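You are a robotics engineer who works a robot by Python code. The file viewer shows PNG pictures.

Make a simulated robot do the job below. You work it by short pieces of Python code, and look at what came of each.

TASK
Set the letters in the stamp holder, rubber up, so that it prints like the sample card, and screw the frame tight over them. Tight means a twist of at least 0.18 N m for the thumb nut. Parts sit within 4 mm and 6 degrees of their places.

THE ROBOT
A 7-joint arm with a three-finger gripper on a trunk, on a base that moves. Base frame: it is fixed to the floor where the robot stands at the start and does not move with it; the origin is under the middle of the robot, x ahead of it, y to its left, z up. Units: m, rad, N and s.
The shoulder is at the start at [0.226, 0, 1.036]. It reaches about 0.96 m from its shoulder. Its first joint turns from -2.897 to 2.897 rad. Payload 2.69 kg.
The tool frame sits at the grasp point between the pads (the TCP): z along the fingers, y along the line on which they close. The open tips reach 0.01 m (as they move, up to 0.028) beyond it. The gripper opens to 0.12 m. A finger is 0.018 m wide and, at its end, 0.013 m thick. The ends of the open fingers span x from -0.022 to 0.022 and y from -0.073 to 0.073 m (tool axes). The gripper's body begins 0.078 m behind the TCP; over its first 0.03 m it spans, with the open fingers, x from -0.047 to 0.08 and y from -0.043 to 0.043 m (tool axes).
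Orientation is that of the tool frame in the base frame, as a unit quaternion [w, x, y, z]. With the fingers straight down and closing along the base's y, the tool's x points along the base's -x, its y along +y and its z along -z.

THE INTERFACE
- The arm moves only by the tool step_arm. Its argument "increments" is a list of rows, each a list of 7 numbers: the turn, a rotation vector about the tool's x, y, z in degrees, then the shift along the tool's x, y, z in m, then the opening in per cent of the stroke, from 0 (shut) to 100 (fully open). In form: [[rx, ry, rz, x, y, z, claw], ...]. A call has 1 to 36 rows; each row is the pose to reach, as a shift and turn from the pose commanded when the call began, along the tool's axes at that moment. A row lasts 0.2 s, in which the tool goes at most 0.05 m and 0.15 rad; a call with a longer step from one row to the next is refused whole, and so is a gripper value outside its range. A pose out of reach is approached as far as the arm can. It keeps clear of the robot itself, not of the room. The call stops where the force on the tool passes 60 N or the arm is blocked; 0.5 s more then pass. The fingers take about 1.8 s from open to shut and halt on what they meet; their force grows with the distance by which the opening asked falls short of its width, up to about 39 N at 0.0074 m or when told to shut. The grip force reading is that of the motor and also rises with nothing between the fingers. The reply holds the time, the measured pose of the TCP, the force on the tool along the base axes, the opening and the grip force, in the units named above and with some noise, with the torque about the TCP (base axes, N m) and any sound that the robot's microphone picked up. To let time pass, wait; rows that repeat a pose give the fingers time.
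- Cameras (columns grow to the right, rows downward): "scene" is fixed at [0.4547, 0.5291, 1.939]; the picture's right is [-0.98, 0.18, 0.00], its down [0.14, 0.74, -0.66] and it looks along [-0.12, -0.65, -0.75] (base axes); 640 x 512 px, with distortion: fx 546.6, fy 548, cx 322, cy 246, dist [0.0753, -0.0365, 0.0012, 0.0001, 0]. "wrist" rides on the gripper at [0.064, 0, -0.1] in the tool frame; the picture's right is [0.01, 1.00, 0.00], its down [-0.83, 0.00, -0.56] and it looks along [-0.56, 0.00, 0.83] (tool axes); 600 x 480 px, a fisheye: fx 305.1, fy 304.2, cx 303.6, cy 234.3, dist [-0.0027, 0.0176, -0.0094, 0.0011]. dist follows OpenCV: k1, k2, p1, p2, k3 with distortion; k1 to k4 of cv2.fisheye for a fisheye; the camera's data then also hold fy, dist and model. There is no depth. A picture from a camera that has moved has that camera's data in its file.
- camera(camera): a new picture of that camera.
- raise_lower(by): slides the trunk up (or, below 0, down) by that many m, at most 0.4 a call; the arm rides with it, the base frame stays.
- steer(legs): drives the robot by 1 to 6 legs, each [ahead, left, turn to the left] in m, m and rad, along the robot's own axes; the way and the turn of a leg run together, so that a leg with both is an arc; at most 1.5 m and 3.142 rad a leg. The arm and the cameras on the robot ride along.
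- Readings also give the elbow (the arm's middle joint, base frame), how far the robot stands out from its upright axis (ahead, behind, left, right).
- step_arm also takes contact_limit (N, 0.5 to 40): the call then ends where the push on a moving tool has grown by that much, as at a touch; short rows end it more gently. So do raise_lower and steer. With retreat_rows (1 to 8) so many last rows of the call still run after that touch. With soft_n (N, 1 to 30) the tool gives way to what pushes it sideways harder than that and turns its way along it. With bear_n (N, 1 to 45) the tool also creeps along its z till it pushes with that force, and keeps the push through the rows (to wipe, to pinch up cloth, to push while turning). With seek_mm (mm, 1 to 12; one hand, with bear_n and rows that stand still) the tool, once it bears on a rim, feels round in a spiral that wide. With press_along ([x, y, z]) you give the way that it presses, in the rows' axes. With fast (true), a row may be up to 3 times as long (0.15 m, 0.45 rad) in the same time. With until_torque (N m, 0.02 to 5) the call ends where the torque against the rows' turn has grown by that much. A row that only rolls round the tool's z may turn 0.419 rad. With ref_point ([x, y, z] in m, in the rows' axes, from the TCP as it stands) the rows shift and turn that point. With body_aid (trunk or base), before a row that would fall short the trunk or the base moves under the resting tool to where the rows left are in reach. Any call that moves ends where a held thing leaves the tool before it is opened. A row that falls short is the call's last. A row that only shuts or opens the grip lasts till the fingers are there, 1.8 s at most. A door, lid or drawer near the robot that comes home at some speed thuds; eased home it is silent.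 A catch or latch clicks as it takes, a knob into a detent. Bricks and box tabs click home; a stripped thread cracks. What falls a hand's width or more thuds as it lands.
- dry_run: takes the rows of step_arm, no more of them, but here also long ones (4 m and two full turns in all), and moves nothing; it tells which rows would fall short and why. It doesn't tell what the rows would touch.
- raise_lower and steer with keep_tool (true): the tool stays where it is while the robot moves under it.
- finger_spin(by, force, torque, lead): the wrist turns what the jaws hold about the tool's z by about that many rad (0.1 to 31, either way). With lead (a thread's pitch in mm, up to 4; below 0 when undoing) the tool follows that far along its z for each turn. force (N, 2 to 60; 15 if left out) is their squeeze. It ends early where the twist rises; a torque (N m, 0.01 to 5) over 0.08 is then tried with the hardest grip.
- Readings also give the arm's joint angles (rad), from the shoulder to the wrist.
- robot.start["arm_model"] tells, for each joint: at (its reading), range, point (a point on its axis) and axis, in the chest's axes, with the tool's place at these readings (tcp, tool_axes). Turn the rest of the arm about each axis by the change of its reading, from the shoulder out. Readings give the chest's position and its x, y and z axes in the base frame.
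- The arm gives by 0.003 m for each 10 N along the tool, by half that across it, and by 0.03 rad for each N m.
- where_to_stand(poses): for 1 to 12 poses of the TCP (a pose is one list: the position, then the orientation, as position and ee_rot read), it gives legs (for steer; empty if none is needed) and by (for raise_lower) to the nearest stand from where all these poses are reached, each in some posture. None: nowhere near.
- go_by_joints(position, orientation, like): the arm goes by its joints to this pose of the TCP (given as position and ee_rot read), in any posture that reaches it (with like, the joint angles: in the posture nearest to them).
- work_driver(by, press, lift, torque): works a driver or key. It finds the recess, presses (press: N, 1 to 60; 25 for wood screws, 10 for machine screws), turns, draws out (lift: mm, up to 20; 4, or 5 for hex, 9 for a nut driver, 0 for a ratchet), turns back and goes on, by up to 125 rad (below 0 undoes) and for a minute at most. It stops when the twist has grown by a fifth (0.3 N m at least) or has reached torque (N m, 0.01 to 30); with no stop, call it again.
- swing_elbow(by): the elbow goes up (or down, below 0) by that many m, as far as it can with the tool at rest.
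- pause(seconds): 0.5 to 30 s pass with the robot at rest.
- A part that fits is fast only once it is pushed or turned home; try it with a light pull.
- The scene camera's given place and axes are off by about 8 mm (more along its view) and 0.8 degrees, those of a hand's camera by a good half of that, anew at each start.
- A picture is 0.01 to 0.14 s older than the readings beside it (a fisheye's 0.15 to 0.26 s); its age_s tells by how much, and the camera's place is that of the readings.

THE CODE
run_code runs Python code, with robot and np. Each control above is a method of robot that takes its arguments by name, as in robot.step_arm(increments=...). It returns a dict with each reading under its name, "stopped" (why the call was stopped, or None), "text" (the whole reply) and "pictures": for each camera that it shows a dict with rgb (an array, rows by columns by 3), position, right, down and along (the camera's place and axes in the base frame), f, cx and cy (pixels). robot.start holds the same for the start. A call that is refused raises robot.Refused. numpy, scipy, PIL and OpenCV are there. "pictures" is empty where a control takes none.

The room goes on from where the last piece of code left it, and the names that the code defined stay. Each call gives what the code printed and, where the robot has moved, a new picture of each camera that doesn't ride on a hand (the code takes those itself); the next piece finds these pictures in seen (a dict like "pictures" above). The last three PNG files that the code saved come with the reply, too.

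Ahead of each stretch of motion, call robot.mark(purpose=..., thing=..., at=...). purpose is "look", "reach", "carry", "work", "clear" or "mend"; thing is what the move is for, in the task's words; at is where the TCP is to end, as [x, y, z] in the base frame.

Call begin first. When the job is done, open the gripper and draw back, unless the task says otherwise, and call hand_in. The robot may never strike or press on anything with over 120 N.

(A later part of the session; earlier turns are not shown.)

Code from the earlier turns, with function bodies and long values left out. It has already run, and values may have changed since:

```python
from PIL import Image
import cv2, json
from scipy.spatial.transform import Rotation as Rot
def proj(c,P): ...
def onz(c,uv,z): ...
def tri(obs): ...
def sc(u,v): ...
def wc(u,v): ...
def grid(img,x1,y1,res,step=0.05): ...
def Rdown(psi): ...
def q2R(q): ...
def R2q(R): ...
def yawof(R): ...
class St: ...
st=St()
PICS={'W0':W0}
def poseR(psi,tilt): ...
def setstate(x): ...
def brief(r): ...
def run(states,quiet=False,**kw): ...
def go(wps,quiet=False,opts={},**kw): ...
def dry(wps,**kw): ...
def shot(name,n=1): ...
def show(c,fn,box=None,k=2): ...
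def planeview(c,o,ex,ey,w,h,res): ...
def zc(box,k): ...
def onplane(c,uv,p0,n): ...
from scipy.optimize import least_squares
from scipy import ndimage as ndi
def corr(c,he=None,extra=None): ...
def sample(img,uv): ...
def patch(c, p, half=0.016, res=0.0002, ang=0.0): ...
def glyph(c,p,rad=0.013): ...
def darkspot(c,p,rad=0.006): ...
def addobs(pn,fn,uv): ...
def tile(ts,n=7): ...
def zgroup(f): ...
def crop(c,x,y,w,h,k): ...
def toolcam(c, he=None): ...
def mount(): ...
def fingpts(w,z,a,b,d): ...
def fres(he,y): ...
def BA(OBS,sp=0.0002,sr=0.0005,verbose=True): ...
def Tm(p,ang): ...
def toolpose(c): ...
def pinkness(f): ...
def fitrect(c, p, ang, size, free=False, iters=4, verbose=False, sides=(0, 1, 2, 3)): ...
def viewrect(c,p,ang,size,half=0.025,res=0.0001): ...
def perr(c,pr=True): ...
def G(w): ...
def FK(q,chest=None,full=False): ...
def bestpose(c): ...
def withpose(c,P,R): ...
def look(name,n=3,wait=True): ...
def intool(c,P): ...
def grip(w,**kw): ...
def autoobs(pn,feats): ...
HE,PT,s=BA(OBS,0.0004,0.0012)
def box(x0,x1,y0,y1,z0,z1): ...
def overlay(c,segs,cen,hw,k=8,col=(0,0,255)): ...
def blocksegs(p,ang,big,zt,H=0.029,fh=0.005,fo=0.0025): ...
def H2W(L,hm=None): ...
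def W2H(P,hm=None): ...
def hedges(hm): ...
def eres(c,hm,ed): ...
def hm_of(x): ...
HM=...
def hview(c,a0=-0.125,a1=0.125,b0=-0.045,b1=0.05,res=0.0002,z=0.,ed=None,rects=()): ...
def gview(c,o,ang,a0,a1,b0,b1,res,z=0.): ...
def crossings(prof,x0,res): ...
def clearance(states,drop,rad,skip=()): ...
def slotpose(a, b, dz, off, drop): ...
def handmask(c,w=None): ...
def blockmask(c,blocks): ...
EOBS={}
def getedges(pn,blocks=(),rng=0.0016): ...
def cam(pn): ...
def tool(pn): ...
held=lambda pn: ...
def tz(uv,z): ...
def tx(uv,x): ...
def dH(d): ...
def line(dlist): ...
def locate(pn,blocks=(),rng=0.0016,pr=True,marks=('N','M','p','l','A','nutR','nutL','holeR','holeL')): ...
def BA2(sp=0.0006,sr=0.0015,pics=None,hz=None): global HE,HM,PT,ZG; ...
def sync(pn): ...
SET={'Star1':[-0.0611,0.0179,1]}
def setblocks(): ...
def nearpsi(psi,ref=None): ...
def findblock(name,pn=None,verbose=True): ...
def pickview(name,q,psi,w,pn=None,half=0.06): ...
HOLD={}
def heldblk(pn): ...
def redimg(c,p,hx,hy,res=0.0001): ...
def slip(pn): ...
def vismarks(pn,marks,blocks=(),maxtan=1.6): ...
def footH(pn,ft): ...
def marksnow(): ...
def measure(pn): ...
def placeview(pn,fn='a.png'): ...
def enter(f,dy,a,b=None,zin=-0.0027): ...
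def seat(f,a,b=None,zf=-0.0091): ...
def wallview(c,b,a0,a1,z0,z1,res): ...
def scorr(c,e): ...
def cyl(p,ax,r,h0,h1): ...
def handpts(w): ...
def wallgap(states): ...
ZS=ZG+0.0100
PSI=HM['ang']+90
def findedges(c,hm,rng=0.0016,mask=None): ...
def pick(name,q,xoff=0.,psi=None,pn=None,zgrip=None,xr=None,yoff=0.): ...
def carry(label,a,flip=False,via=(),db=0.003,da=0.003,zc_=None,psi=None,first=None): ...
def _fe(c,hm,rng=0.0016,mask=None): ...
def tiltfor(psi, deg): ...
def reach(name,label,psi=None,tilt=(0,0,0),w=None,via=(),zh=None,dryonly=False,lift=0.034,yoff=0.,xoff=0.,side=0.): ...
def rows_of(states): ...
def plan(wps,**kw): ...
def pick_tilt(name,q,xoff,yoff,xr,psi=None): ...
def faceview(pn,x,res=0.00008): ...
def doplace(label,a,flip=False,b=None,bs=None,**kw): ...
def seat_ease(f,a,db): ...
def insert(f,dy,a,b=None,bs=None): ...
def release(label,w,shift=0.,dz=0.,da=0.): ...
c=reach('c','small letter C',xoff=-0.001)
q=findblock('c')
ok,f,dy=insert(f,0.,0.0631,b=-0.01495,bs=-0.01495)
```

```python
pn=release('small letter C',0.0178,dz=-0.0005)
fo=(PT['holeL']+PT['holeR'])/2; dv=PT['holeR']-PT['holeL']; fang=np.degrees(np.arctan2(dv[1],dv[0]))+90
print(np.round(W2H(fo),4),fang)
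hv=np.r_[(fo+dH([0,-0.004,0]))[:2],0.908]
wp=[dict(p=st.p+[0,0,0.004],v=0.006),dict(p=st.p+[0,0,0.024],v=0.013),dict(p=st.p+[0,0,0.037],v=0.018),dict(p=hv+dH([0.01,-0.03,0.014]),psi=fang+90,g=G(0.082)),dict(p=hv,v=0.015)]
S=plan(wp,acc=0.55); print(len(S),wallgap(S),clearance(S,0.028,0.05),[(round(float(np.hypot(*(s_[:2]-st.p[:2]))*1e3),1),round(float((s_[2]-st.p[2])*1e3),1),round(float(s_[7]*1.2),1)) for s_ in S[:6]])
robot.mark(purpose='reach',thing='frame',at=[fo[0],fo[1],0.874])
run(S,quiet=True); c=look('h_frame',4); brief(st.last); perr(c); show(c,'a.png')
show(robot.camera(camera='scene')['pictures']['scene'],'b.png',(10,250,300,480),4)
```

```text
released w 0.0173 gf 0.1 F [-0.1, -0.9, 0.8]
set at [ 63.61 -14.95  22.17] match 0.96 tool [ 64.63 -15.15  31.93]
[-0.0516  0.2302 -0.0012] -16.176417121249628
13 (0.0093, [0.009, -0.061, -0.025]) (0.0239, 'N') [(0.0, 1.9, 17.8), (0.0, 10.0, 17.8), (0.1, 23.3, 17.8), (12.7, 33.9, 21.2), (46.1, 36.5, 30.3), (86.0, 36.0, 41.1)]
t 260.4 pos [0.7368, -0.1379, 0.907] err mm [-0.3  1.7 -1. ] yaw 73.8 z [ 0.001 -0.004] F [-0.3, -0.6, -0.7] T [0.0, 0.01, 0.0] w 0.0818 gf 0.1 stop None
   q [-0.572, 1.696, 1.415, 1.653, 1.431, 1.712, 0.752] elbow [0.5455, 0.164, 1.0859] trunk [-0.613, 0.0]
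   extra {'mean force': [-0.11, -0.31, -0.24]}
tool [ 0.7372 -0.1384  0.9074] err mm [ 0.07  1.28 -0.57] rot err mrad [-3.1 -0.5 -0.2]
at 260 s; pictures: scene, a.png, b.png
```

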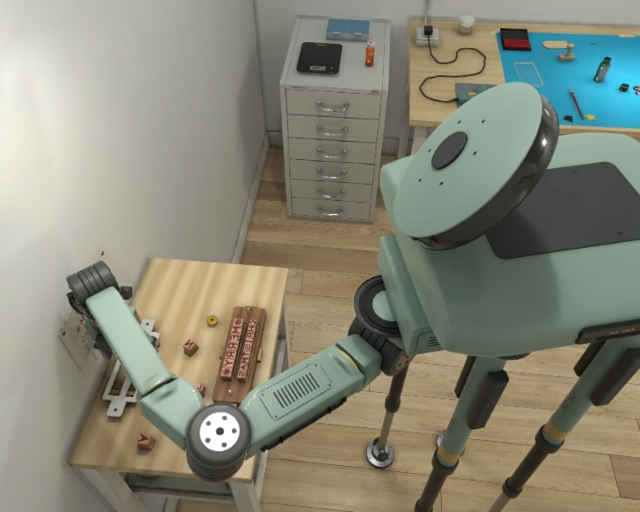

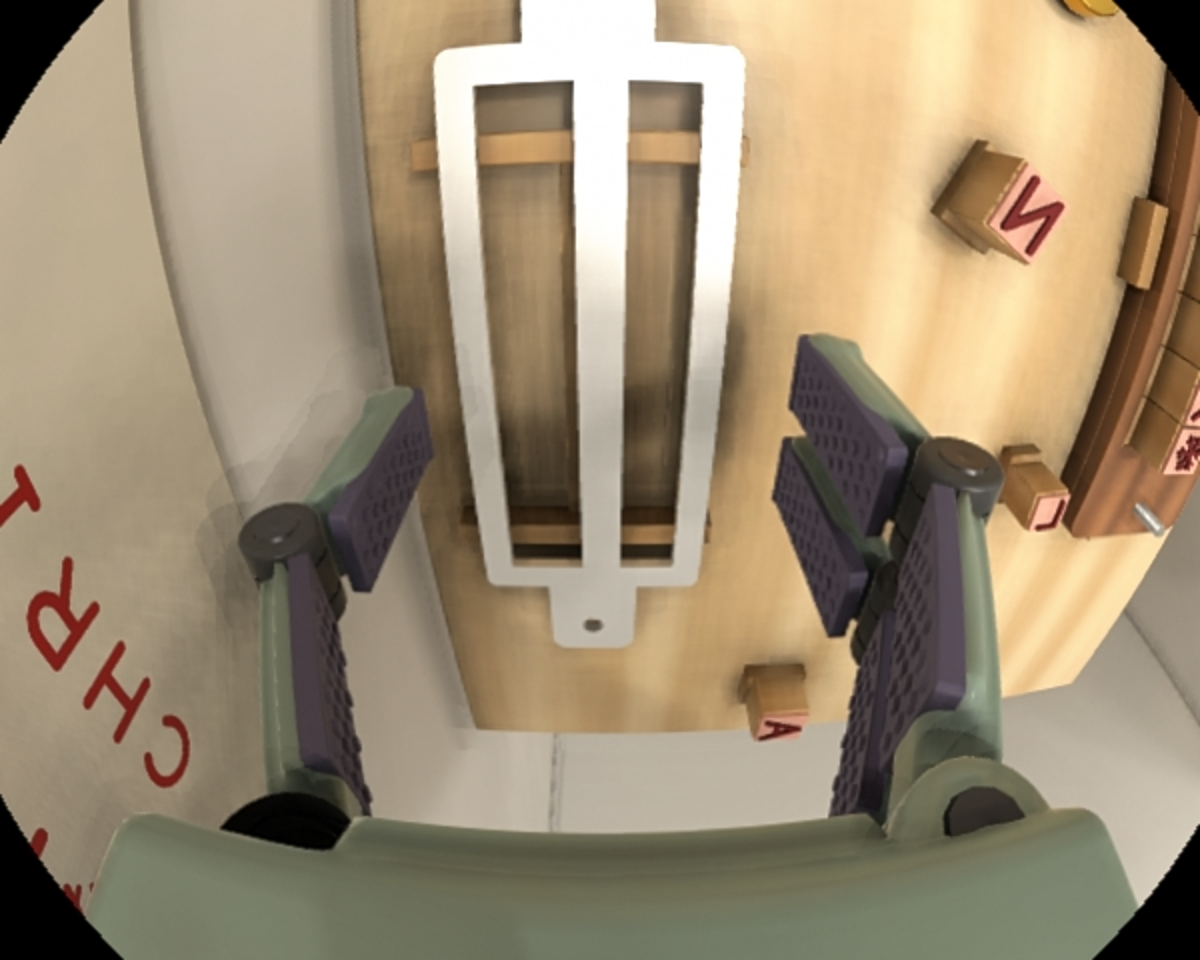

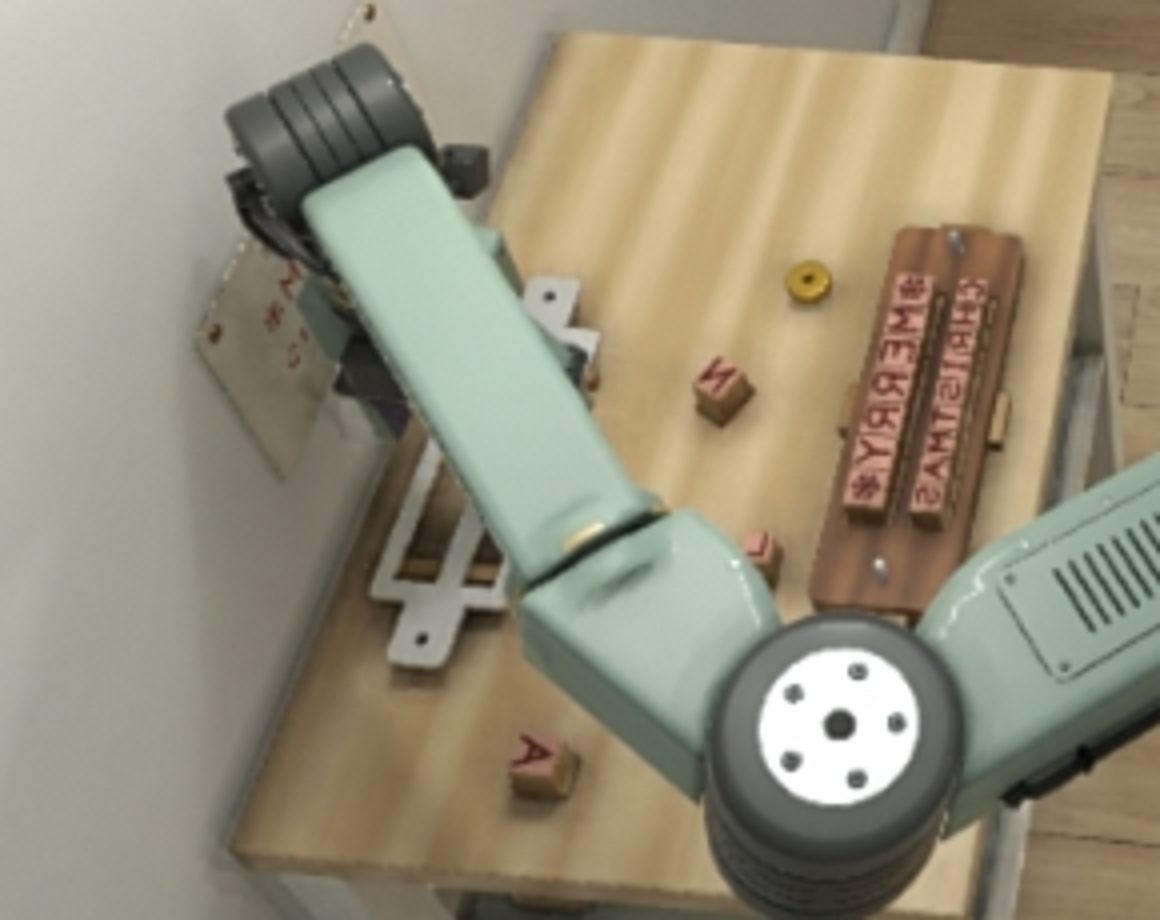

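```python
FE=[(1,0.036,-0.078,0.078,1),(1,0.027,-0.072,0.072,-1),(1,0.003,-0.072,0.072,1),(1,-0.009,-0.072,0.072,-1),(1,-0.027,-0.072,0.072,1),(1,-0.036,-0.078,0.078,-1),
    (0,0.0735,0.004,0.026,-1),(0,0.0735,-0.026,-0.010,-1),(0,-0.0735,0.004,0.026,1),(0,-0.0735,-0.026,-0.010,1),(0,0.083,0.017,0.031,1),(0,0.083,-0.031,-0.017,1),(0,-0.083,0.017,0.031,-1),(0,-0.083,-0.031,-0.017,-1),
    (1,0.015,-0.111,-0.085,1),(1,-0.015,-0.111,-0.085,-1),(0,-0.116,-0.009,0.009,-1),(1,0.015,0.085,0.111,1),(1,-0.015,0.085,0.111,-1)]
def fedges(c,o,R,rng=0.002,mask=None,skipfacing=True):
    # o,R: pose of the frame's top face (columns of R: a,b,up) in c's frame
    out=[]; t=np.arange(-rng,rng+1e-9,0.00005); cl=R.T@(c['position']-o)
    for ei,(ax,val,f0,f1,sg) in enumerate(FE):
        if skipfacing and sg*(cl[ax]-val)>0.006 : continue
        for s0 in np.linspace(f0+0.002,f1-0.002,max(int((f1-f0)/0.005),2)):
            L=np.zeros((7,len(t),3)); L[...,ax]=val+sg*t[None]; L[...,1-ax]=(s0+np.linspace(-0.0018,0.0018,7))[:,None]
            uv=proj(c,o+L@R.T)
            if uv[...,1].min()<2 or uv[...,1].max()>400 or np.hypot(uv[...,0]-c['cx'],uv[...,1]-c['cy']).max()>335: continue
            if mask is not None and mask[uv[...,1].astype(int),uv[...,0].astype(int)].any(): continue
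            f=sample(c['rgb'],uv).mean(0); top=f[:8].mean(0)
            if top[2]<0.78*top[0] or top[2]<90: continue
            g=-ndi.gaussian_filter1d(f[:,2],4,order=1,mode='nearest')/top[2]; i=np.argmax(g)
            if g[i]<0.006 or i<4 or i>len(t)-5: continue
            lo,hi=max(i-10,0),i+11; w=np.clip(g[lo:hi]-0.6*g[i],0,None); d=(w*t[lo:hi]).sum()/w.sum()
            P=np.zeros(3); P[ax]=val+sg*d; P[1-ax]=s0; out.append((ei,proj(c,o+R@P)))
    return out
def fres_(c,o,R,ed,grow=0.):
    P=onplane(c,[e[1] for e in ed],o,R[:,2]); L=(P-o)@R
    return np.array([L[i,FE[e[0]][0]]-FE[e[0]][1]-grow*FE[e[0]][4] for i,e in enumerate(ed)])
def fitframe(c,o,R,sz=0.001,st_=0.01,mask=None,pr=True,rng0=0.003):
    o0,R0=o.copy(),R.copy(); x=np.zeros(7)
    pose=lambda x:(o0+R0@x[:3],R0@Rot.from_rotvec(x[3:6]).as_matrix())
    for it in range(3):
        ed=fedges(c,*pose(x),rng0 if it==0 else 0.0013,mask)
        s=least_squares(lambda x:np.r_[x[:2]/0.01,x[2]/sz,x[3:5]/st_,x[5]/0.1,x[6]/0.0002,fres_(c,*pose(x),ed,x[6])/0.0002],x,loss='soft_l1',x_scale=1e-3); x=s.x
    if pr:
        e=fres_(c,*pose(x),ed,x[6]); print('frame fit',np.round(x*1e3,2),{k:(sum(y[0]==k for y in ed),round(float(np.median([v for v,y in zip(e,ed) if y[0]==k]))*1e3,2)) for k in sorted({y[0] for y in ed})})
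    return pose(x)
def Rang(ang):
    t=np.radians(ang); return np.array([[np.sin(t),np.cos(t),0],[-np.cos(t),np.sin(t),0],[0,0,1.]])
def fingermask(c):
    f=c['rgb'].astype(float); m=((f[...,1]>1.03*f[...,0])|((f[...,2]>1.02*f[...,1])&(f.mean(-1)<130)))
    return ndi.binary_dilation(ndi.binary_opening(m,iterations=2),iterations=2)
c=corr(PICS['h_frame']); Fo,FR=fitframe(c,fo.copy(),Rang(fang),st_=0.003,mask=fingermask(c)); print(Fo,np.degrees(np.arctan2(FR[1,1],FR[0,1])))
tc=toolcam(c)
for uv,y in[(wc(424,392),-0.0409),(wc(434,455),-0.0409),(wc(799,337),0.0409),(wc(789,408),0.0409),(wc(783,439),0.0409),(wc(773,503),0.0409)]: print(np.round(onplane(tc,uv,[0,y,0],[0,1,0])[0]*1e3,1))
def sideview(c,o,R,b,a0,a1,z0,z1,res):
    Z,A=np.meshgrid(np.arange(z1,z0,-res),np.arange(a0,a1,res),indexing='ij')
    uv=proj(c,o+np.stack([A,np.full_like(A,b),Z],-1)@R.T).astype(np.float32); return cv2.remap(c['rgb'],uv[...,0],uv[...,1],cv2.INTER_CUBIC)
ims=[]
for pn,a0 in(('p_starL',-0.07),('p_R1',0.02),('p_a',-0.05)):
    im=sideview(cam(pn),Fo,FR,-0.036,a0,a0+0.09,-0.02,0.005,0.0001)
    for z in(0,-0.004,-0.008): cv2.line(im,(0,int((0.005-z)*1e4)),(60,int((0.005-z)*1e4)),(0,0,255),1)
    ims.append(im)
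Image.fromarray(np.vstack(ims)).save('a.png')
```

```text
frame fit [-0.01  0.4  -1.06  0.98 -0.38 -1.68  0.2 ] {0: (31, 0.01), 2: (28, 0.06), 3: (28, -0.03), 5: (31, 0.01), 10: (2, -0.09), 11: (2, 0.06), 12: (2, 0.12), 13: (2, 0.41), 14: (5, -0.18), 15: (5, 0.11), 16: (3, -0.25), 17: (1, 0.03), 18: (1, 0.06)}
[ 0.74131185 -0.14086655  0.85403513] -16.272464211336235
[  8.2 -40.9  22.7]
[ -8.4 -40.9  22.4]
[22.1 40.9 21.7]
[ 5.1 40.9 21. ]
[-3.3 40.9 21.4]
[-20.8  40.9  19.9]
at 260 s; pictures: a.png
```

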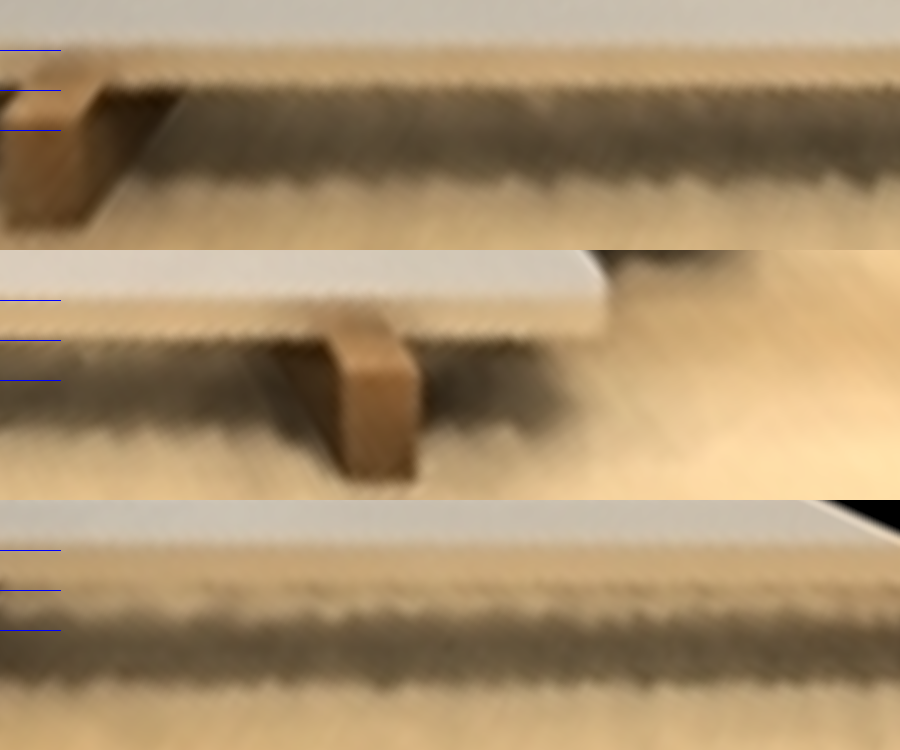

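```python
tp,tR=toolpose(PICS['h_frame']); fpsi=np.degrees(np.arctan2(FR[1,1],FR[0,1]))+90
tgt=Fo+dH([0,-0.0015,0.0243-0.0060]); cmd=st.p+(tgt-tp)
S=plan([dict(p=cmd+[0,0,0.018],psi=st.psi+(fpsi-yawof(tR)),v=0.012),dict(p=cmd,v=0.009)],acc=0.6); print(wallgap([np.r_[x[:3]+tp-st.p,x[3:]] for x in S]))
run(S,quiet=True); c=look('b_frame',4); brief(st.last)
def frame_in_tool(pn,z0,sz=0.002,pr=True):
    c=toolcam(PICS[pn]); R0=np.array([[1.,0,0],[0,-1,0],[0,0,-1]])
    o,R=fitframe(c,np.array([0,0,z0]),R0,sz=sz,st_=0.02,mask=fingermask(c),pr=pr)
    print('frame in tool mm',np.round(o*1e3,2),'rot deg',np.round(Rot.from_matrix(R@R0.T).as_rotvec(degrees=True),2)); return o,R
o,R=frame_in_tool('b_frame',0.0183); show(c,'a.png',k=1.6)
```

```text
(0.0064, [-0.009, -0.061, -0.025])
t 262.4 pos [0.7383, -0.1396, 0.874] err mm [-1.5  2.1  1.1] yaw 73.8 z [ 0.008 -0.004] F [-3.4, 0.8, 2.5] T [-0.04, -0.21, -0.05] w 0.0818 gf 0.0 stop None
   q [-0.574, 1.655, 1.464, 1.669, 1.48, 1.662, 0.75] elbow [0.5457, 0.1638, 1.0735] trunk [-0.613, 0.0]
   extra {'mean force': [-3.65, 0.21, 2.02]}
frame fit [ 0.58  1.3  -0.55 -6.29  2.99 -0.23  0.19] {0: (31, -0.02), 2: (28, 0.03), 3: (28, -0.02), 5: (31, 0.02), 10: (2, -0.04), 11: (2, 0.19), 12: (2, -0.21), 13: (2, -0.11), 14: (5, -0.12), 15: (5, 0.1), 16: (3, 0.06)}
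frame in tool mm [ 0.58 -1.3  18.85] rot deg [-0.36 -0.17  0.01]
at 262 s; pictures: scene, a.png
```

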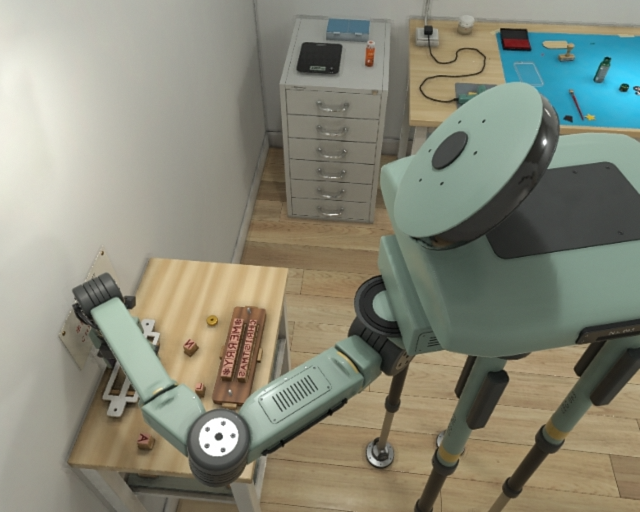

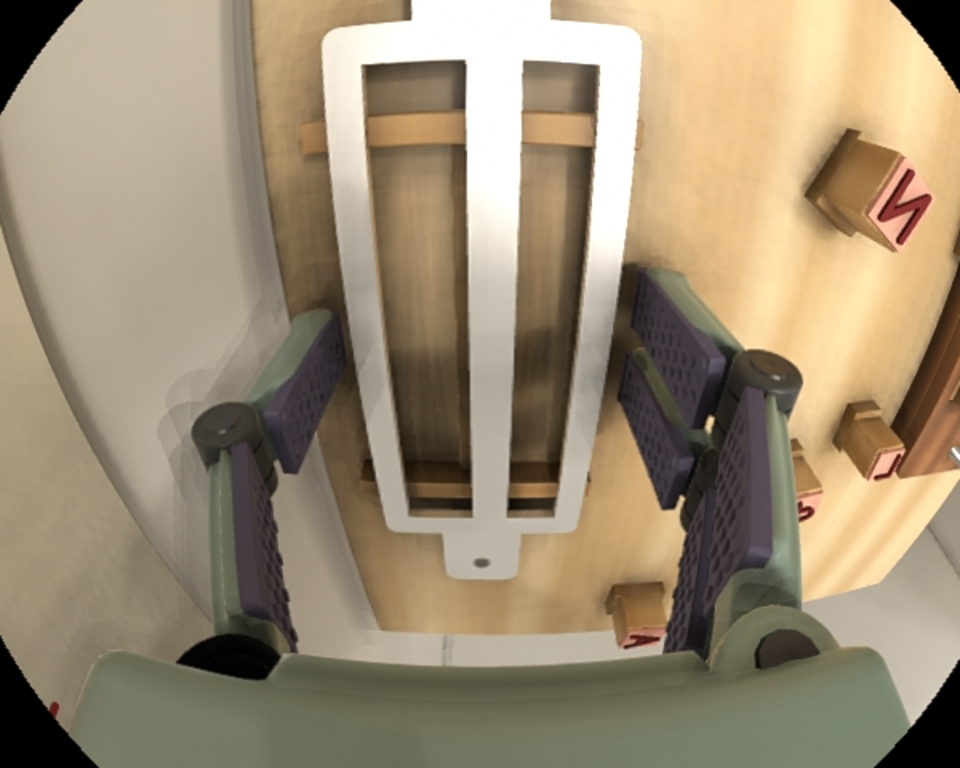

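```python
r=grip(0.066); c=look('c_frame',4); brief(st.last)
o,R=frame_in_tool('c_frame',0.0183); show(c,'a.png',k=1.6)
```

```text
t 263.6 pos [0.741, -0.1399, 0.871] err mm [ 1.2  1.8 -1.9] yaw 73.9 z [-0.004 -0.005] F [0.1, -0.2, 0.3] T [-0.01, 0.0, 0.0] w 0.0719 gf 23.1 stop None
   q [-0.571, 1.653, 1.466, 1.66, 1.477, 1.665, 0.756] elbow [0.5467, 0.161, 1.0671] trunk [-0.613, 0.0]
   extra {'mean force': [-1.18, 0.12, 0.26], "joints allow a turn about the tool's z of": [2.094, -3.84]}
t 264.1 pos [0.741, -0.1399, 0.871] err mm [ 1.2  1.8 -1.9] yaw 73.9 z [-0.004 -0.005] F [-0.4, -0.2, -0.9] T [0.01, -0.02, -0.03] w 0.0719 gf 23.0 stop None
   q [-0.571, 1.653, 1.466, 1.66, 1.477, 1.665, 0.756] elbow [0.5467, 0.161, 1.0671] trunk [-0.613, 0.0]
   extra {'mean force': [-0.35, -0.22, -0.26]}
frame fit [ 0.7   0.06  1.08 -0.39  4.18  0.25  0.18] {0: (26, -0.03), 2: (28, 0.04), 3: (28, -0.02), 5: (23, 0.01), 10: (2, 0.01), 11: (2, 0.19), 12: (2, -0.3), 13: (1, -0.51), 14: (5, -0.15), 15: (5, 0.01), 16: (3, 0.03)}
frame in tool mm [ 0.7  -0.06 17.22] rot deg [-0.02 -0.24 -0.01]
at 264 s; pictures: scene, a.png
```

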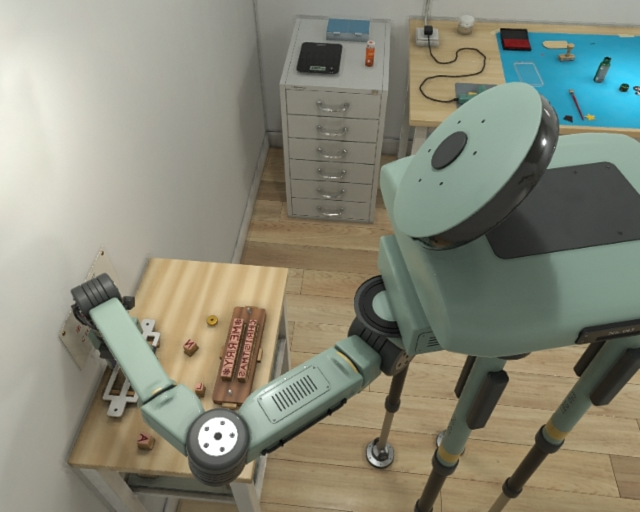

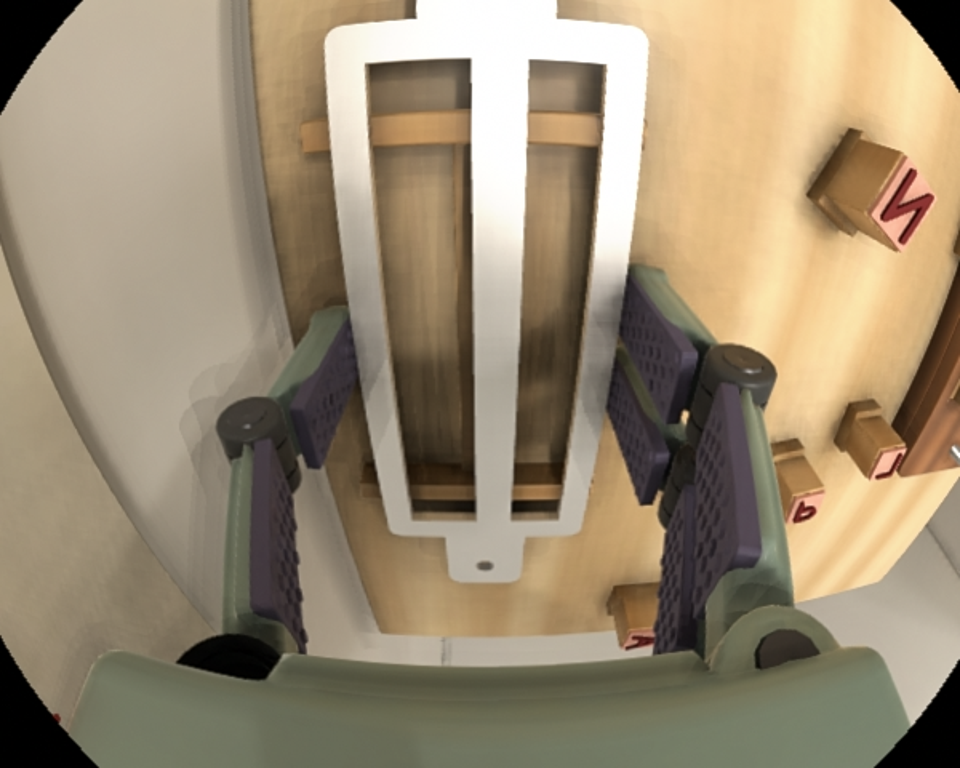

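```python
tp,tR=toolpose(PICS['c_frame']); st.p=tp-[0.0005,0,0]
hv=H2W([-0.0007,0.003,0]); hv[2]=ZS+0.0045+0.0212; hv-=[0.0005,0,0.0002]
wp=[dict(p=st.p+dH([0,-0.002,0.008]),v=0.008),dict(p=st.p+dH([0,-0.018,0.044]),v=0.022),dict(p=np.r_[(hv+dH([0,0.01,0]))[:2],0.916],psi=PSI,v=0.035),dict(p=hv,v=0.008)]
S=plan(wp,acc=0.5); print(len(S),[np.round(W2H(s_[:3])*1e3).tolist() for s_ in S])
robot.mark(purpose='carry',thing='frame',at=list(H2W([0,0.003,0.0245])))
run(S,quiet=True); c=look('p_frame',4); brief(st.last); perr(c)
o,R=frame_in_tool('p_frame',0.0172); show(c,'a.png',k=2)
```

```text
13 [[-52.0, 229.0, 17.0], [-52.0, 226.0, 25.0], [-52.0, 219.0, 41.0], [-50.0, 203.0, 55.0], [-43.0, 176.0, 59.0], [-34.0, 143.0, 59.0], [-26.0, 110.0, 59.0], [-17.0, 77.0, 59.0], [-9.0, 44.0, 60.0], [-3.0, 19.0, 58.0], [-1.0, 7.0, 53.0], [-1.0, 4.0, 49.0], [-1.0, 3.0, 48.0]]
t 267.5 pos [0.508, -0.1272, 0.9045] err mm [-0.  -1.   0.5] yaw 73.9 z [-0.004 -0.005] F [0.0, -0.7, -0.2] T [0.01, 0.0, 0.0] w 0.0719 gf 23.5 stop None
   q [-0.805, 1.709, 1.271, 2.4, 1.253, 1.663, 0.223] elbow [0.4961, 0.2324, 1.0966] trunk [-0.613, 0.0]
   extra {'mean force': [0.19, -0.3, -0.67]}
tool [ 0.5082 -0.127   0.9049] err mm [ 0.19 -0.86  0.89] rot err mrad [-3.3  2.5 -0.1]
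frame fit [ 0.83  0.05 -0.28  2.37  0.71  0.89  0.23] {0: (26, 0.02), 2: (28, 0.02), 3: (28, -0.01), 5: (11, -0.0), 10: (2, -0.01), 11: (2, 0.01), 14: (5, -0.07), 15: (3, 0.05)}
frame in tool mm [ 0.83 -0.05 17.48] rot deg [ 0.14 -0.04 -0.05]
at 268 s; pictures: scene, a.png
```

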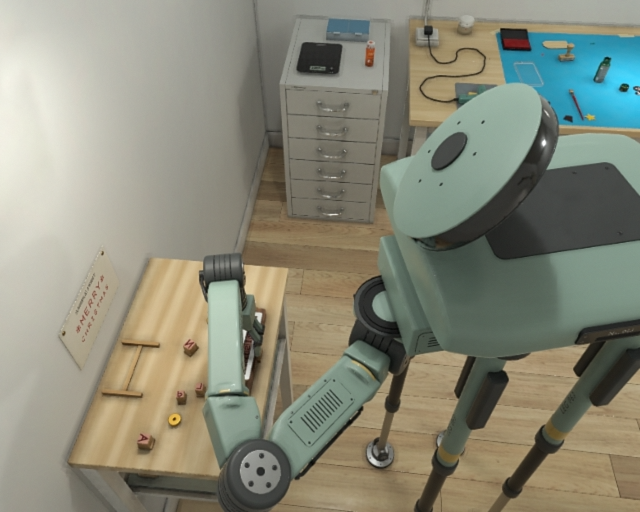

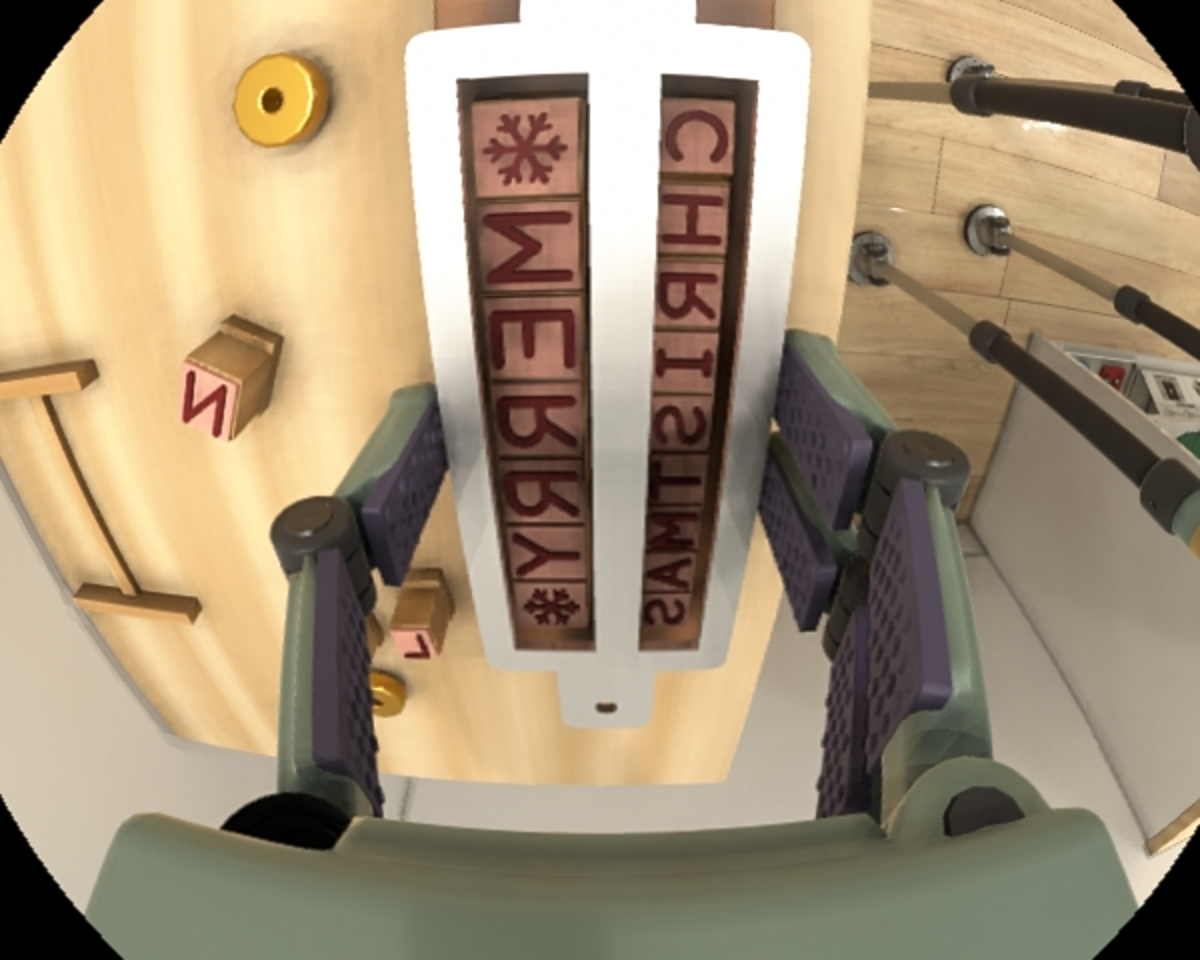

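```python
HOLD.clear()
def framemask(pn,o,R):
    c=toolcam(PICS[pn]); m=np.zeros((480,600),np.uint8)
    for a0,a1,b0,b1 in[(-0.084,0.084,-0.037,0.037),(-0.118,0.118,-0.016,0.016)]:
        t=np.linspace(0,1,30); P=np.vstack([np.c_[a0+(a1-a0)*t,b0+0*t],np.c_[a1+0*t,b0+(b1-b0)*t],np.c_[a1+(a0-a1)*t,b1+0*t],np.c_[a0+0*t,b1+(b0-b1)*t]])
        cv2.fillPoly(m,[np.round(proj(c,o+np.c_[P,P[:,0]*0]@R.T)).astype(np.int32)],1)
    return m>0
_handmask=handmask
def locate_f(pn,o,R):
    global handmask
    fm=framemask(pn,o,R); handmask=lambda c,w=None:fingermask(c)|fm
    try: locate(pn,(),marks=['N','nutR','p'])
    finally: handmask=_handmask
def frameH(pn,o,R):
    tp,tR=tool(pn); M=tR.as_matrix(); ow=tp+M@o; Rw=M@R; Rh=Rang(HM['ang']).T@Rw
    return W2H(ow),Rot.from_matrix(Rh).as_rotvec(degrees=True),ow,Rw
def letteredges(pn,z,ow,Rw,view='a.png'):
    c=cam(pn); res=0.00012; a0,a1,b0,b1=-0.082,0.082,-0.032,0.038
    rects=[ow+np.array([[x0,y0,0],[x1,y0,0],[x1,y1,0],[x0,y1,0]])@Rw.T for x0,x1,y0,y1 in[(-0.0737,0.0737,0.003,0.027),(-0.0737,0.0737,-0.027,-0.009)]]
    im=hview(c,a0,a1,b0,b1,res,z=z,rects=rects); Image.fromarray(np.clip((im/255.)**0.7*290,0,255).astype(np.uint8)).save(view)
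    raw=hview(c,a0,a1,b0,b1,res,z=z)
locate_f('p_frame',o,R); fh,rv,ow,Rw=frameH('p_frame',o,R); print('frame top in holder',np.round(fh*1e3,2),'rot',np.round(rv,2))
ZPINK=ZS-0.0014-HM['o'][2]
letteredges('p_frame',ZPINK,ow,Rw)
c=cam('p_frame')
def prof_edge(c,a,b,ax,sg,z,span=0.006):
    t=np.arange(-0.0016,0.0016,0.00004); L=np.zeros((15,len(t),3)); L[...,2]=z
    if ax==1: L[...,0]=(a+np.linspace(-span,span,15))[:,None]; L[...,1]=b+sg*t[None]
    else: L[...,1]=(b+np.linspace(-span,span,15))[:,None]; L[...,0]=a+sg*t[None]
    f=sample(c['rgb'],proj(c,H2W(L))); p=np.clip(f[...,0]-f[...,1],0,None).mean(0)
    g=-ndi.gaussian_filter1d(p,5,order=1,mode='nearest'); i=g.argmax(); return (b if ax==1 else a)+sg*t[i]
for n,(a,b,big) in SET.items():
    if big: 
        e1=prof_edge(c,a,0.018+0.0106,1,1,ZPINK); e0=prof_edge(c,a,0.018-0.0106,1,-1,ZPINK); print(n,'%.2f %.2f mid %.2f'%(e0*1e3,e1*1e3,(e0+e1)*500))
    else:
        e0=prof_edge(c,a,-0.015-0.0076,1,-1,ZPINK,0.005); print(n,'%.2f mid %.2f'%(e0*1e3,e0*1e3+7.6))
```

```text
locate [-0.66 -0.36  0.53 -0.41  0.18 -0.03] n {8: 1, 9: 1} med mm 0.109 ['N', 'nutR'] [ 0.07  0.03 -0.17 -0.07]
frame top in holder [ 1.68  2.43 31.58] rot [ 0.05 -0.21  0.04]
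Star1 7.16 28.88 mid 18.02
Y 6.32 28.68 mid 17.50
R1 6.28 27.92 mid 17.10
R2 6.64 28.44 mid 17.54
E 6.72 28.40 mid 17.56
M 6.60 28.88 mid 17.74
Star2 8.28 28.96 mid 18.62
s1 -22.28 mid -14.68
a -21.96 mid -14.36
m -21.68 mid -14.08
t -22.40 mid -14.80
s2 -22.20 mid -14.60
i -22.12 mid -14.52
r -22.04 mid -14.44
h -22.16 mid -14.56
c -22.48 mid -14.88
at 268 s; pictures: a.png
```

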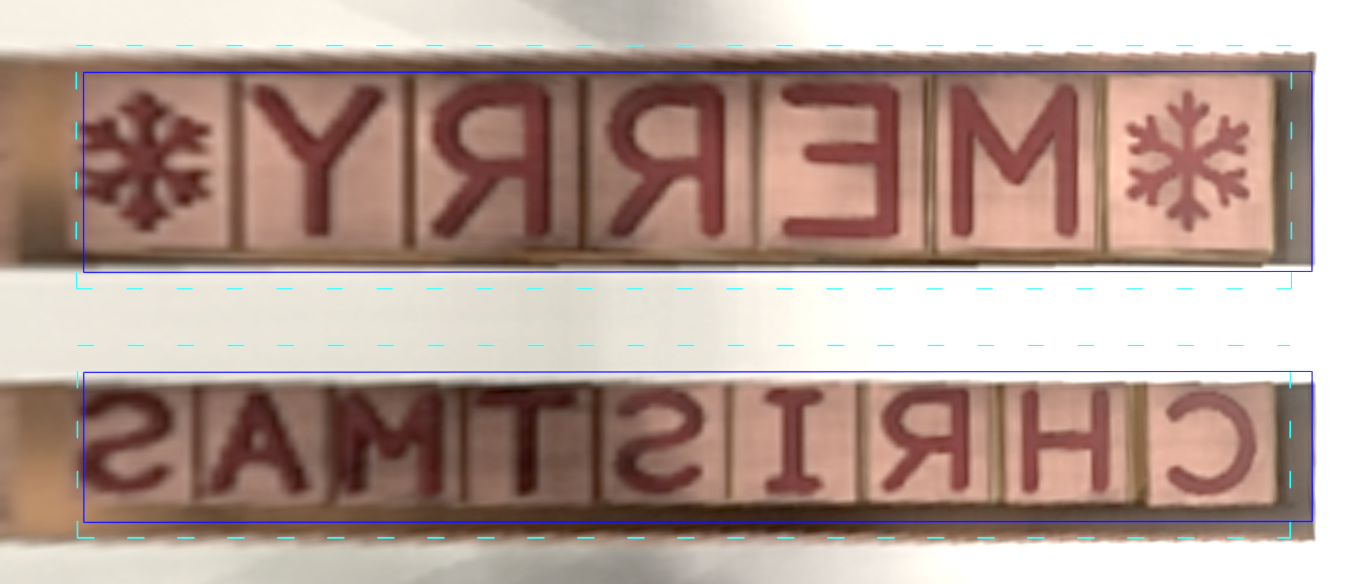

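```python
import inspect
print({k:(v if not isinstance(v,dict) else '...') for k,v in st.__dict__.items()} if hasattr(st,'__dict__') else st)
print(HM)
c=look('p_frame2')
show(PICS['p_frame2'],'b.png')
```

```text
{'p': array([ 0.50803663, -0.12619035,  0.90401105]), 'R': Rotation.from_matrix(array([[-0.27910032, -0.96026195,  0.        ],
                            [-0.96026195,  0.27910032,  0.        ],
                            [-0.        ,  0.        , -1.        ]])), 'psi': 73.79348366460516, 'tilt': array([0., 0., 0.]), 'g': 55.00000000000001, 'last': '...'}
{'o': array([ 0.50546048, -0.12602523,  0.85634311]), 'ang': np.float64(-16.20651633539483), 'La': np.float64(0.07290333471999667), 'Lb': np.float64(0.07276799166847708), 'b0': np.float64(0.003392785392440821), 'b1': np.float64(0.032584093372319545), 's0': np.float64(-0.003392785392440821), 's1': np.float64(-0.026479140205831583), 'oa': np.float64(0.1183335280456442), 'ob1': np.float64(0.041235266592785556), 'ob0': np.float64(-0.03514222783052183)}
at 268 s; pictures: scene, b.png
```

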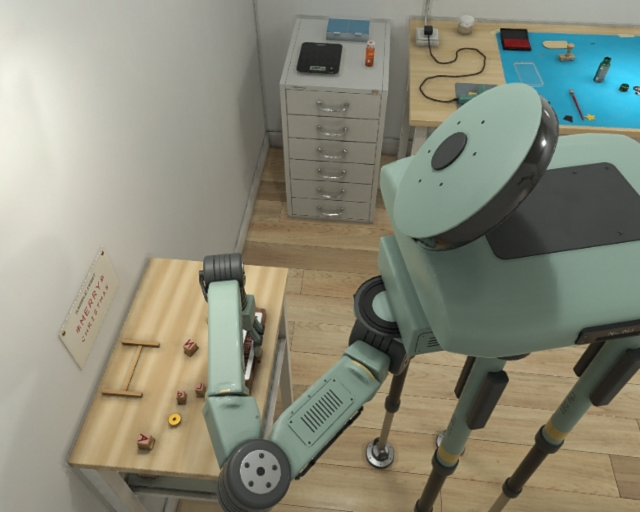

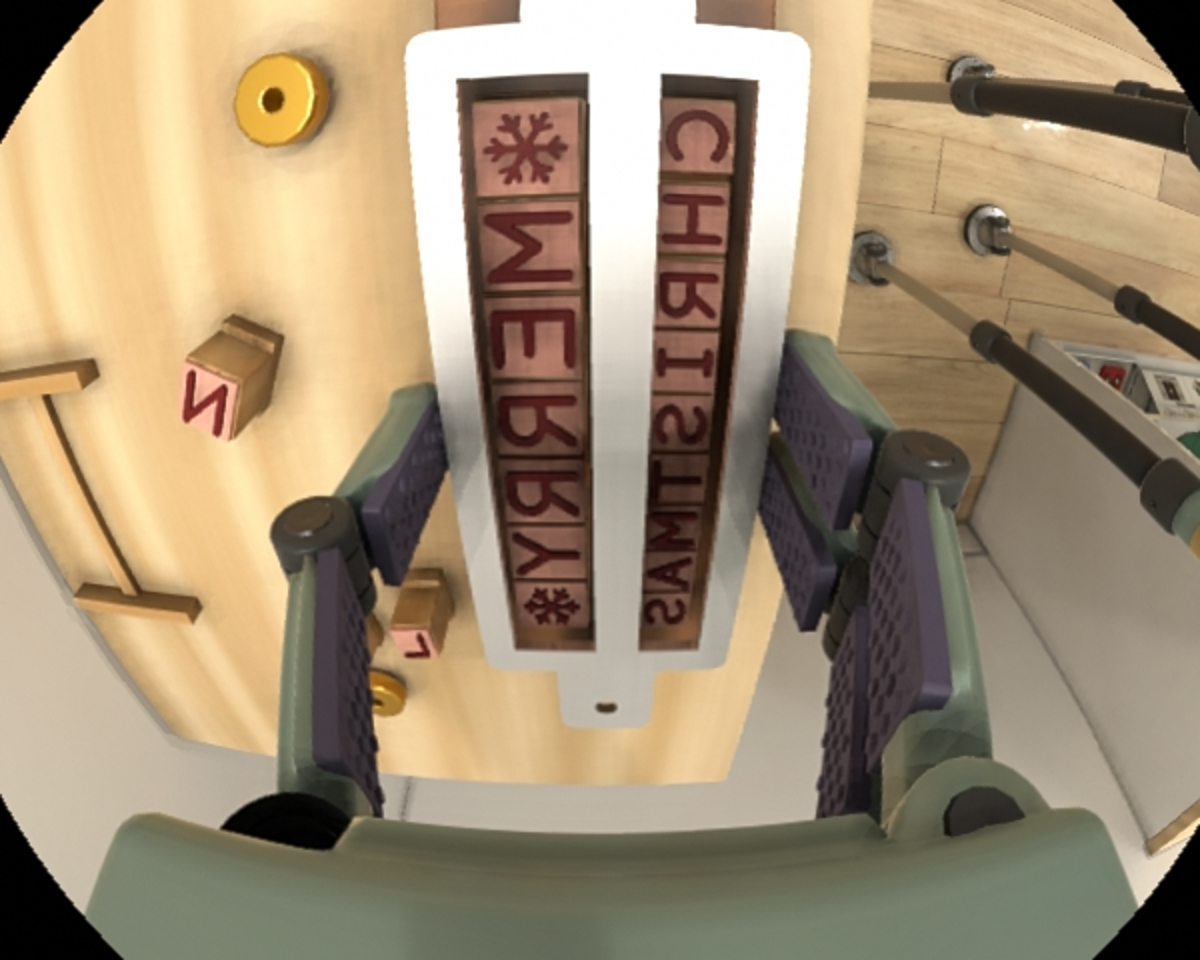

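```python
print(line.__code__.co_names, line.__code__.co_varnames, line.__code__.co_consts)
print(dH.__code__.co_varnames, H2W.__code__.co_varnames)
ang=np.radians(HM['ang']); 
ea=H2W(0.01,0,0)-H2W(0,0,0) if H2W.__code__.co_argcount==3 else None
print(ea)
locate_f('p_frame2',o,R); h,rot,ow,Rw=frameH('p_frame2',o,R); print(h,rot)
```

```text
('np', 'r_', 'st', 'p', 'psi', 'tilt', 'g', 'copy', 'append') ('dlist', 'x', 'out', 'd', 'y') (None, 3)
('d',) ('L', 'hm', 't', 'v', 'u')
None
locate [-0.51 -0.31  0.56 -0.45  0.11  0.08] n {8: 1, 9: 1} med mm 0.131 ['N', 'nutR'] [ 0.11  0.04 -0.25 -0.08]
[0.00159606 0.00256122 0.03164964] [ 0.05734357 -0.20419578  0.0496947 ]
at 268 s; pictures: none, as the robot has not moved
```

```python
ang=np.radians(HM['ang'])
EA=H2W(np.array([1.,0,0]))-H2W(np.zeros(3)); EB=H2W(np.array([0,1.,0]))-H2W(np.zeros(3)); EZ=np.array([0,0,1.])
print(EA,EB,dH(EA))
robot.mark(purpose='carry',thing='frame',at=list(st.p+EA*-0.0018+EB*0.0005-EZ*0.024))
d=EA*-0.0018+EB*0.0005-EZ*0.0035
S=line([d*0.5,d]); print(np.array(S)[:,:3]-st.p)
r=run(S)
look('p_frame3')
locate_f('p_frame3',o,R); h,rot,ow,Rw=frameH('p_frame3',o,R); print(h,rot)
letteredges('p_frame3',ZPINK,ow,Rw)
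```

```text
[-0.27910032 -0.96026195  0.        ] [ 0.96026195 -0.27910032  0.        ] [-0.84420602  0.53601883  0.        ]
[[ 0.00049126  0.00079446 -0.00175   ]
 [ 0.00098251  0.00158892 -0.0035    ]]
t 268.7 pos [0.51, -0.1258, 0.901] err mm [ 1.  -1.2  0.5] yaw 73.7 z [-0.004 -0.005] F [0.1, 0.2, -1.5] T [-0.02, -0.06, 0.02] w 0.0719 gf 23.1 stop None
   q [-0.81, 1.703, 1.281, 2.402, 1.264, 1.66, 0.229] elbow [0.496, 0.2335, 1.0919] trunk [-0.613, 0.0]
   extra {"joints allow a turn about the tool's z of": [2.793, -3.316]}
numpy/_core/fromnumeric.py:3860: RuntimeWarning: Mean of empty slice.
  return _methods._mean(a, axis=axis, dtype=dtype,
numpy/_core/_methods.py:144: RuntimeWarning: invalid value encountered in scalar divide
  ret = ret.dtype.type(ret / rcount)
locate [-0.62  0.07  0.65 -0.23  0.12  0.65] n {} med mm nan ['N', 'nutR'] [ 0.2   0.19 -0.12 -0.22]
[3.80494980e-05 3.49159647e-03 2.82470780e-02] [ 0.08088959 -0.2118405   0.06829689]
at 269 s; pictures: scene, a.png
```

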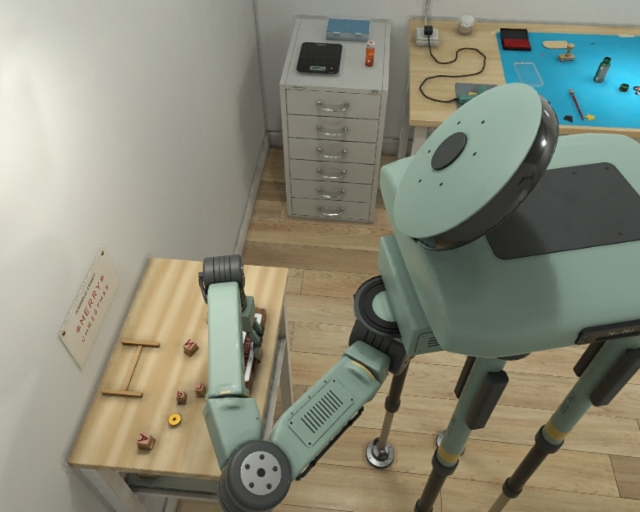

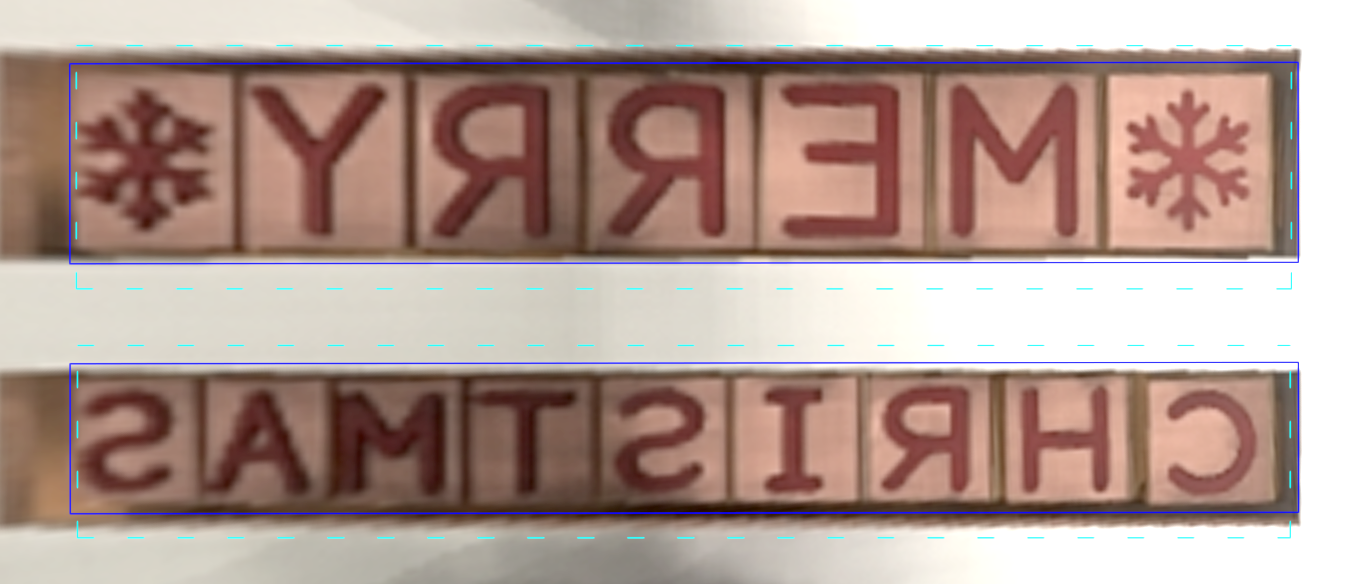

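```python
d0=EA*-0.0004
S=line([d0*0.6-EZ*0.001,d0-EZ*0.003]+[d0-EZ*z for z in (0.005,0.007,0.009,0.011,0.014,0.017,0.019,0.0203)])
r=run(S,contact_limit=2.0)
print(r['text'][:600])
look('p_frame4')
show(PICS['p_frame4'],'b.png')
```

```text
STOPPED t: 270.8
position: [0.509, -0.1252, 0.8958]
ee_rot: [-0.003, -0.601, 0.799, -0.001]
force: [-0.7, -0.1, -0.4]
wrist_torque: [0.0, -0.01, 0.01]
gripper_width: 0.0719
gripper_force: 22.6
joint angles: [-0.808, 1.681, 1.3, 2.409, 1.293, 1.663, 0.227]
elbow: [0.4947, 0.2345, 1.0849]
joints allow a turn about the tool's z of: [2.793, -3.316]
trunk travel left (down, up): [-0.614, -0.001]
robot x, y, heading: [0.0064, 0.0007, -0.004]
stands out: [0.581, 0.306, 0.306, 0.306]
chest position: [0.1261, -0.0001, 1.0379]
chest axes: [[1.0, 0.0, -0.0001], [0.0, 1.0, 0.0], [0.0001, 0.0, 1.0]]
stopped in row 6: the force on the tool changed by as much as was asked; the commanded pose now lies on the row's line, as far along as the tool got
t 270.8 pos [0.509, -0.1252, 0.8958] err mm [0. 0. 0.] yaw 73.9 z [-0.004 -0.005] F [-0.7, -0.1, -0.4] T [0.0, -0.01, 0.01] w 0.0719 gf 22.6 stop stopped in row 6: the force on the tool changed by as much as was asked; the commanded pose now lies on the row's line, as far along as the tool got
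   q [-0.808, 1.681, 1.3, 2.409, 1.293, 1.663, 0.227] elbow [0.4947, 0.2345, 1.0849] trunk [-0.614, -0.001]
   extra {"joints allow a turn about the tool's z of": [2.793, -3.316], 'stopped in row 6': "the force on the tool changed by as much as was asked; the commanded pose now lies on the row's line, as far along as the tool got"}
t: 270.8
position: [0.509, -0.1252, 0.8958]
ee_rot: [-0.003, -0.601, 0.799, -0.001]
force: [-0.7, -0.1, -0.4]
wrist_torque: [0.0, -0.01, 0.01]
gripper_width: 0.0719
gripper_force: 22.6
joint angles: [-0.808, 1.681, 1.3, 2.409, 1.293, 1.663, 0.227]
elbow: [0.4947, 0.2345, 1.0849]
joints allow a turn about the tool's z of: [2.793, -3.316]
trunk travel left (down, up): [-0.614, -0.001]
robot x, y, heading: [0.0064, 0.0007, -0.004]
stands out: [0.581, 0.306, 0.306, 0.306]
chest position: [0.1261, -0.0001, 1.0379]
chest axes: [[1.0, 0.0, -0.0001], [0.0, 1.0, 0.0], [0.0001, 0.0, 1.0]]
stopped in row
at 271 s; pictures: scene, b.png
```

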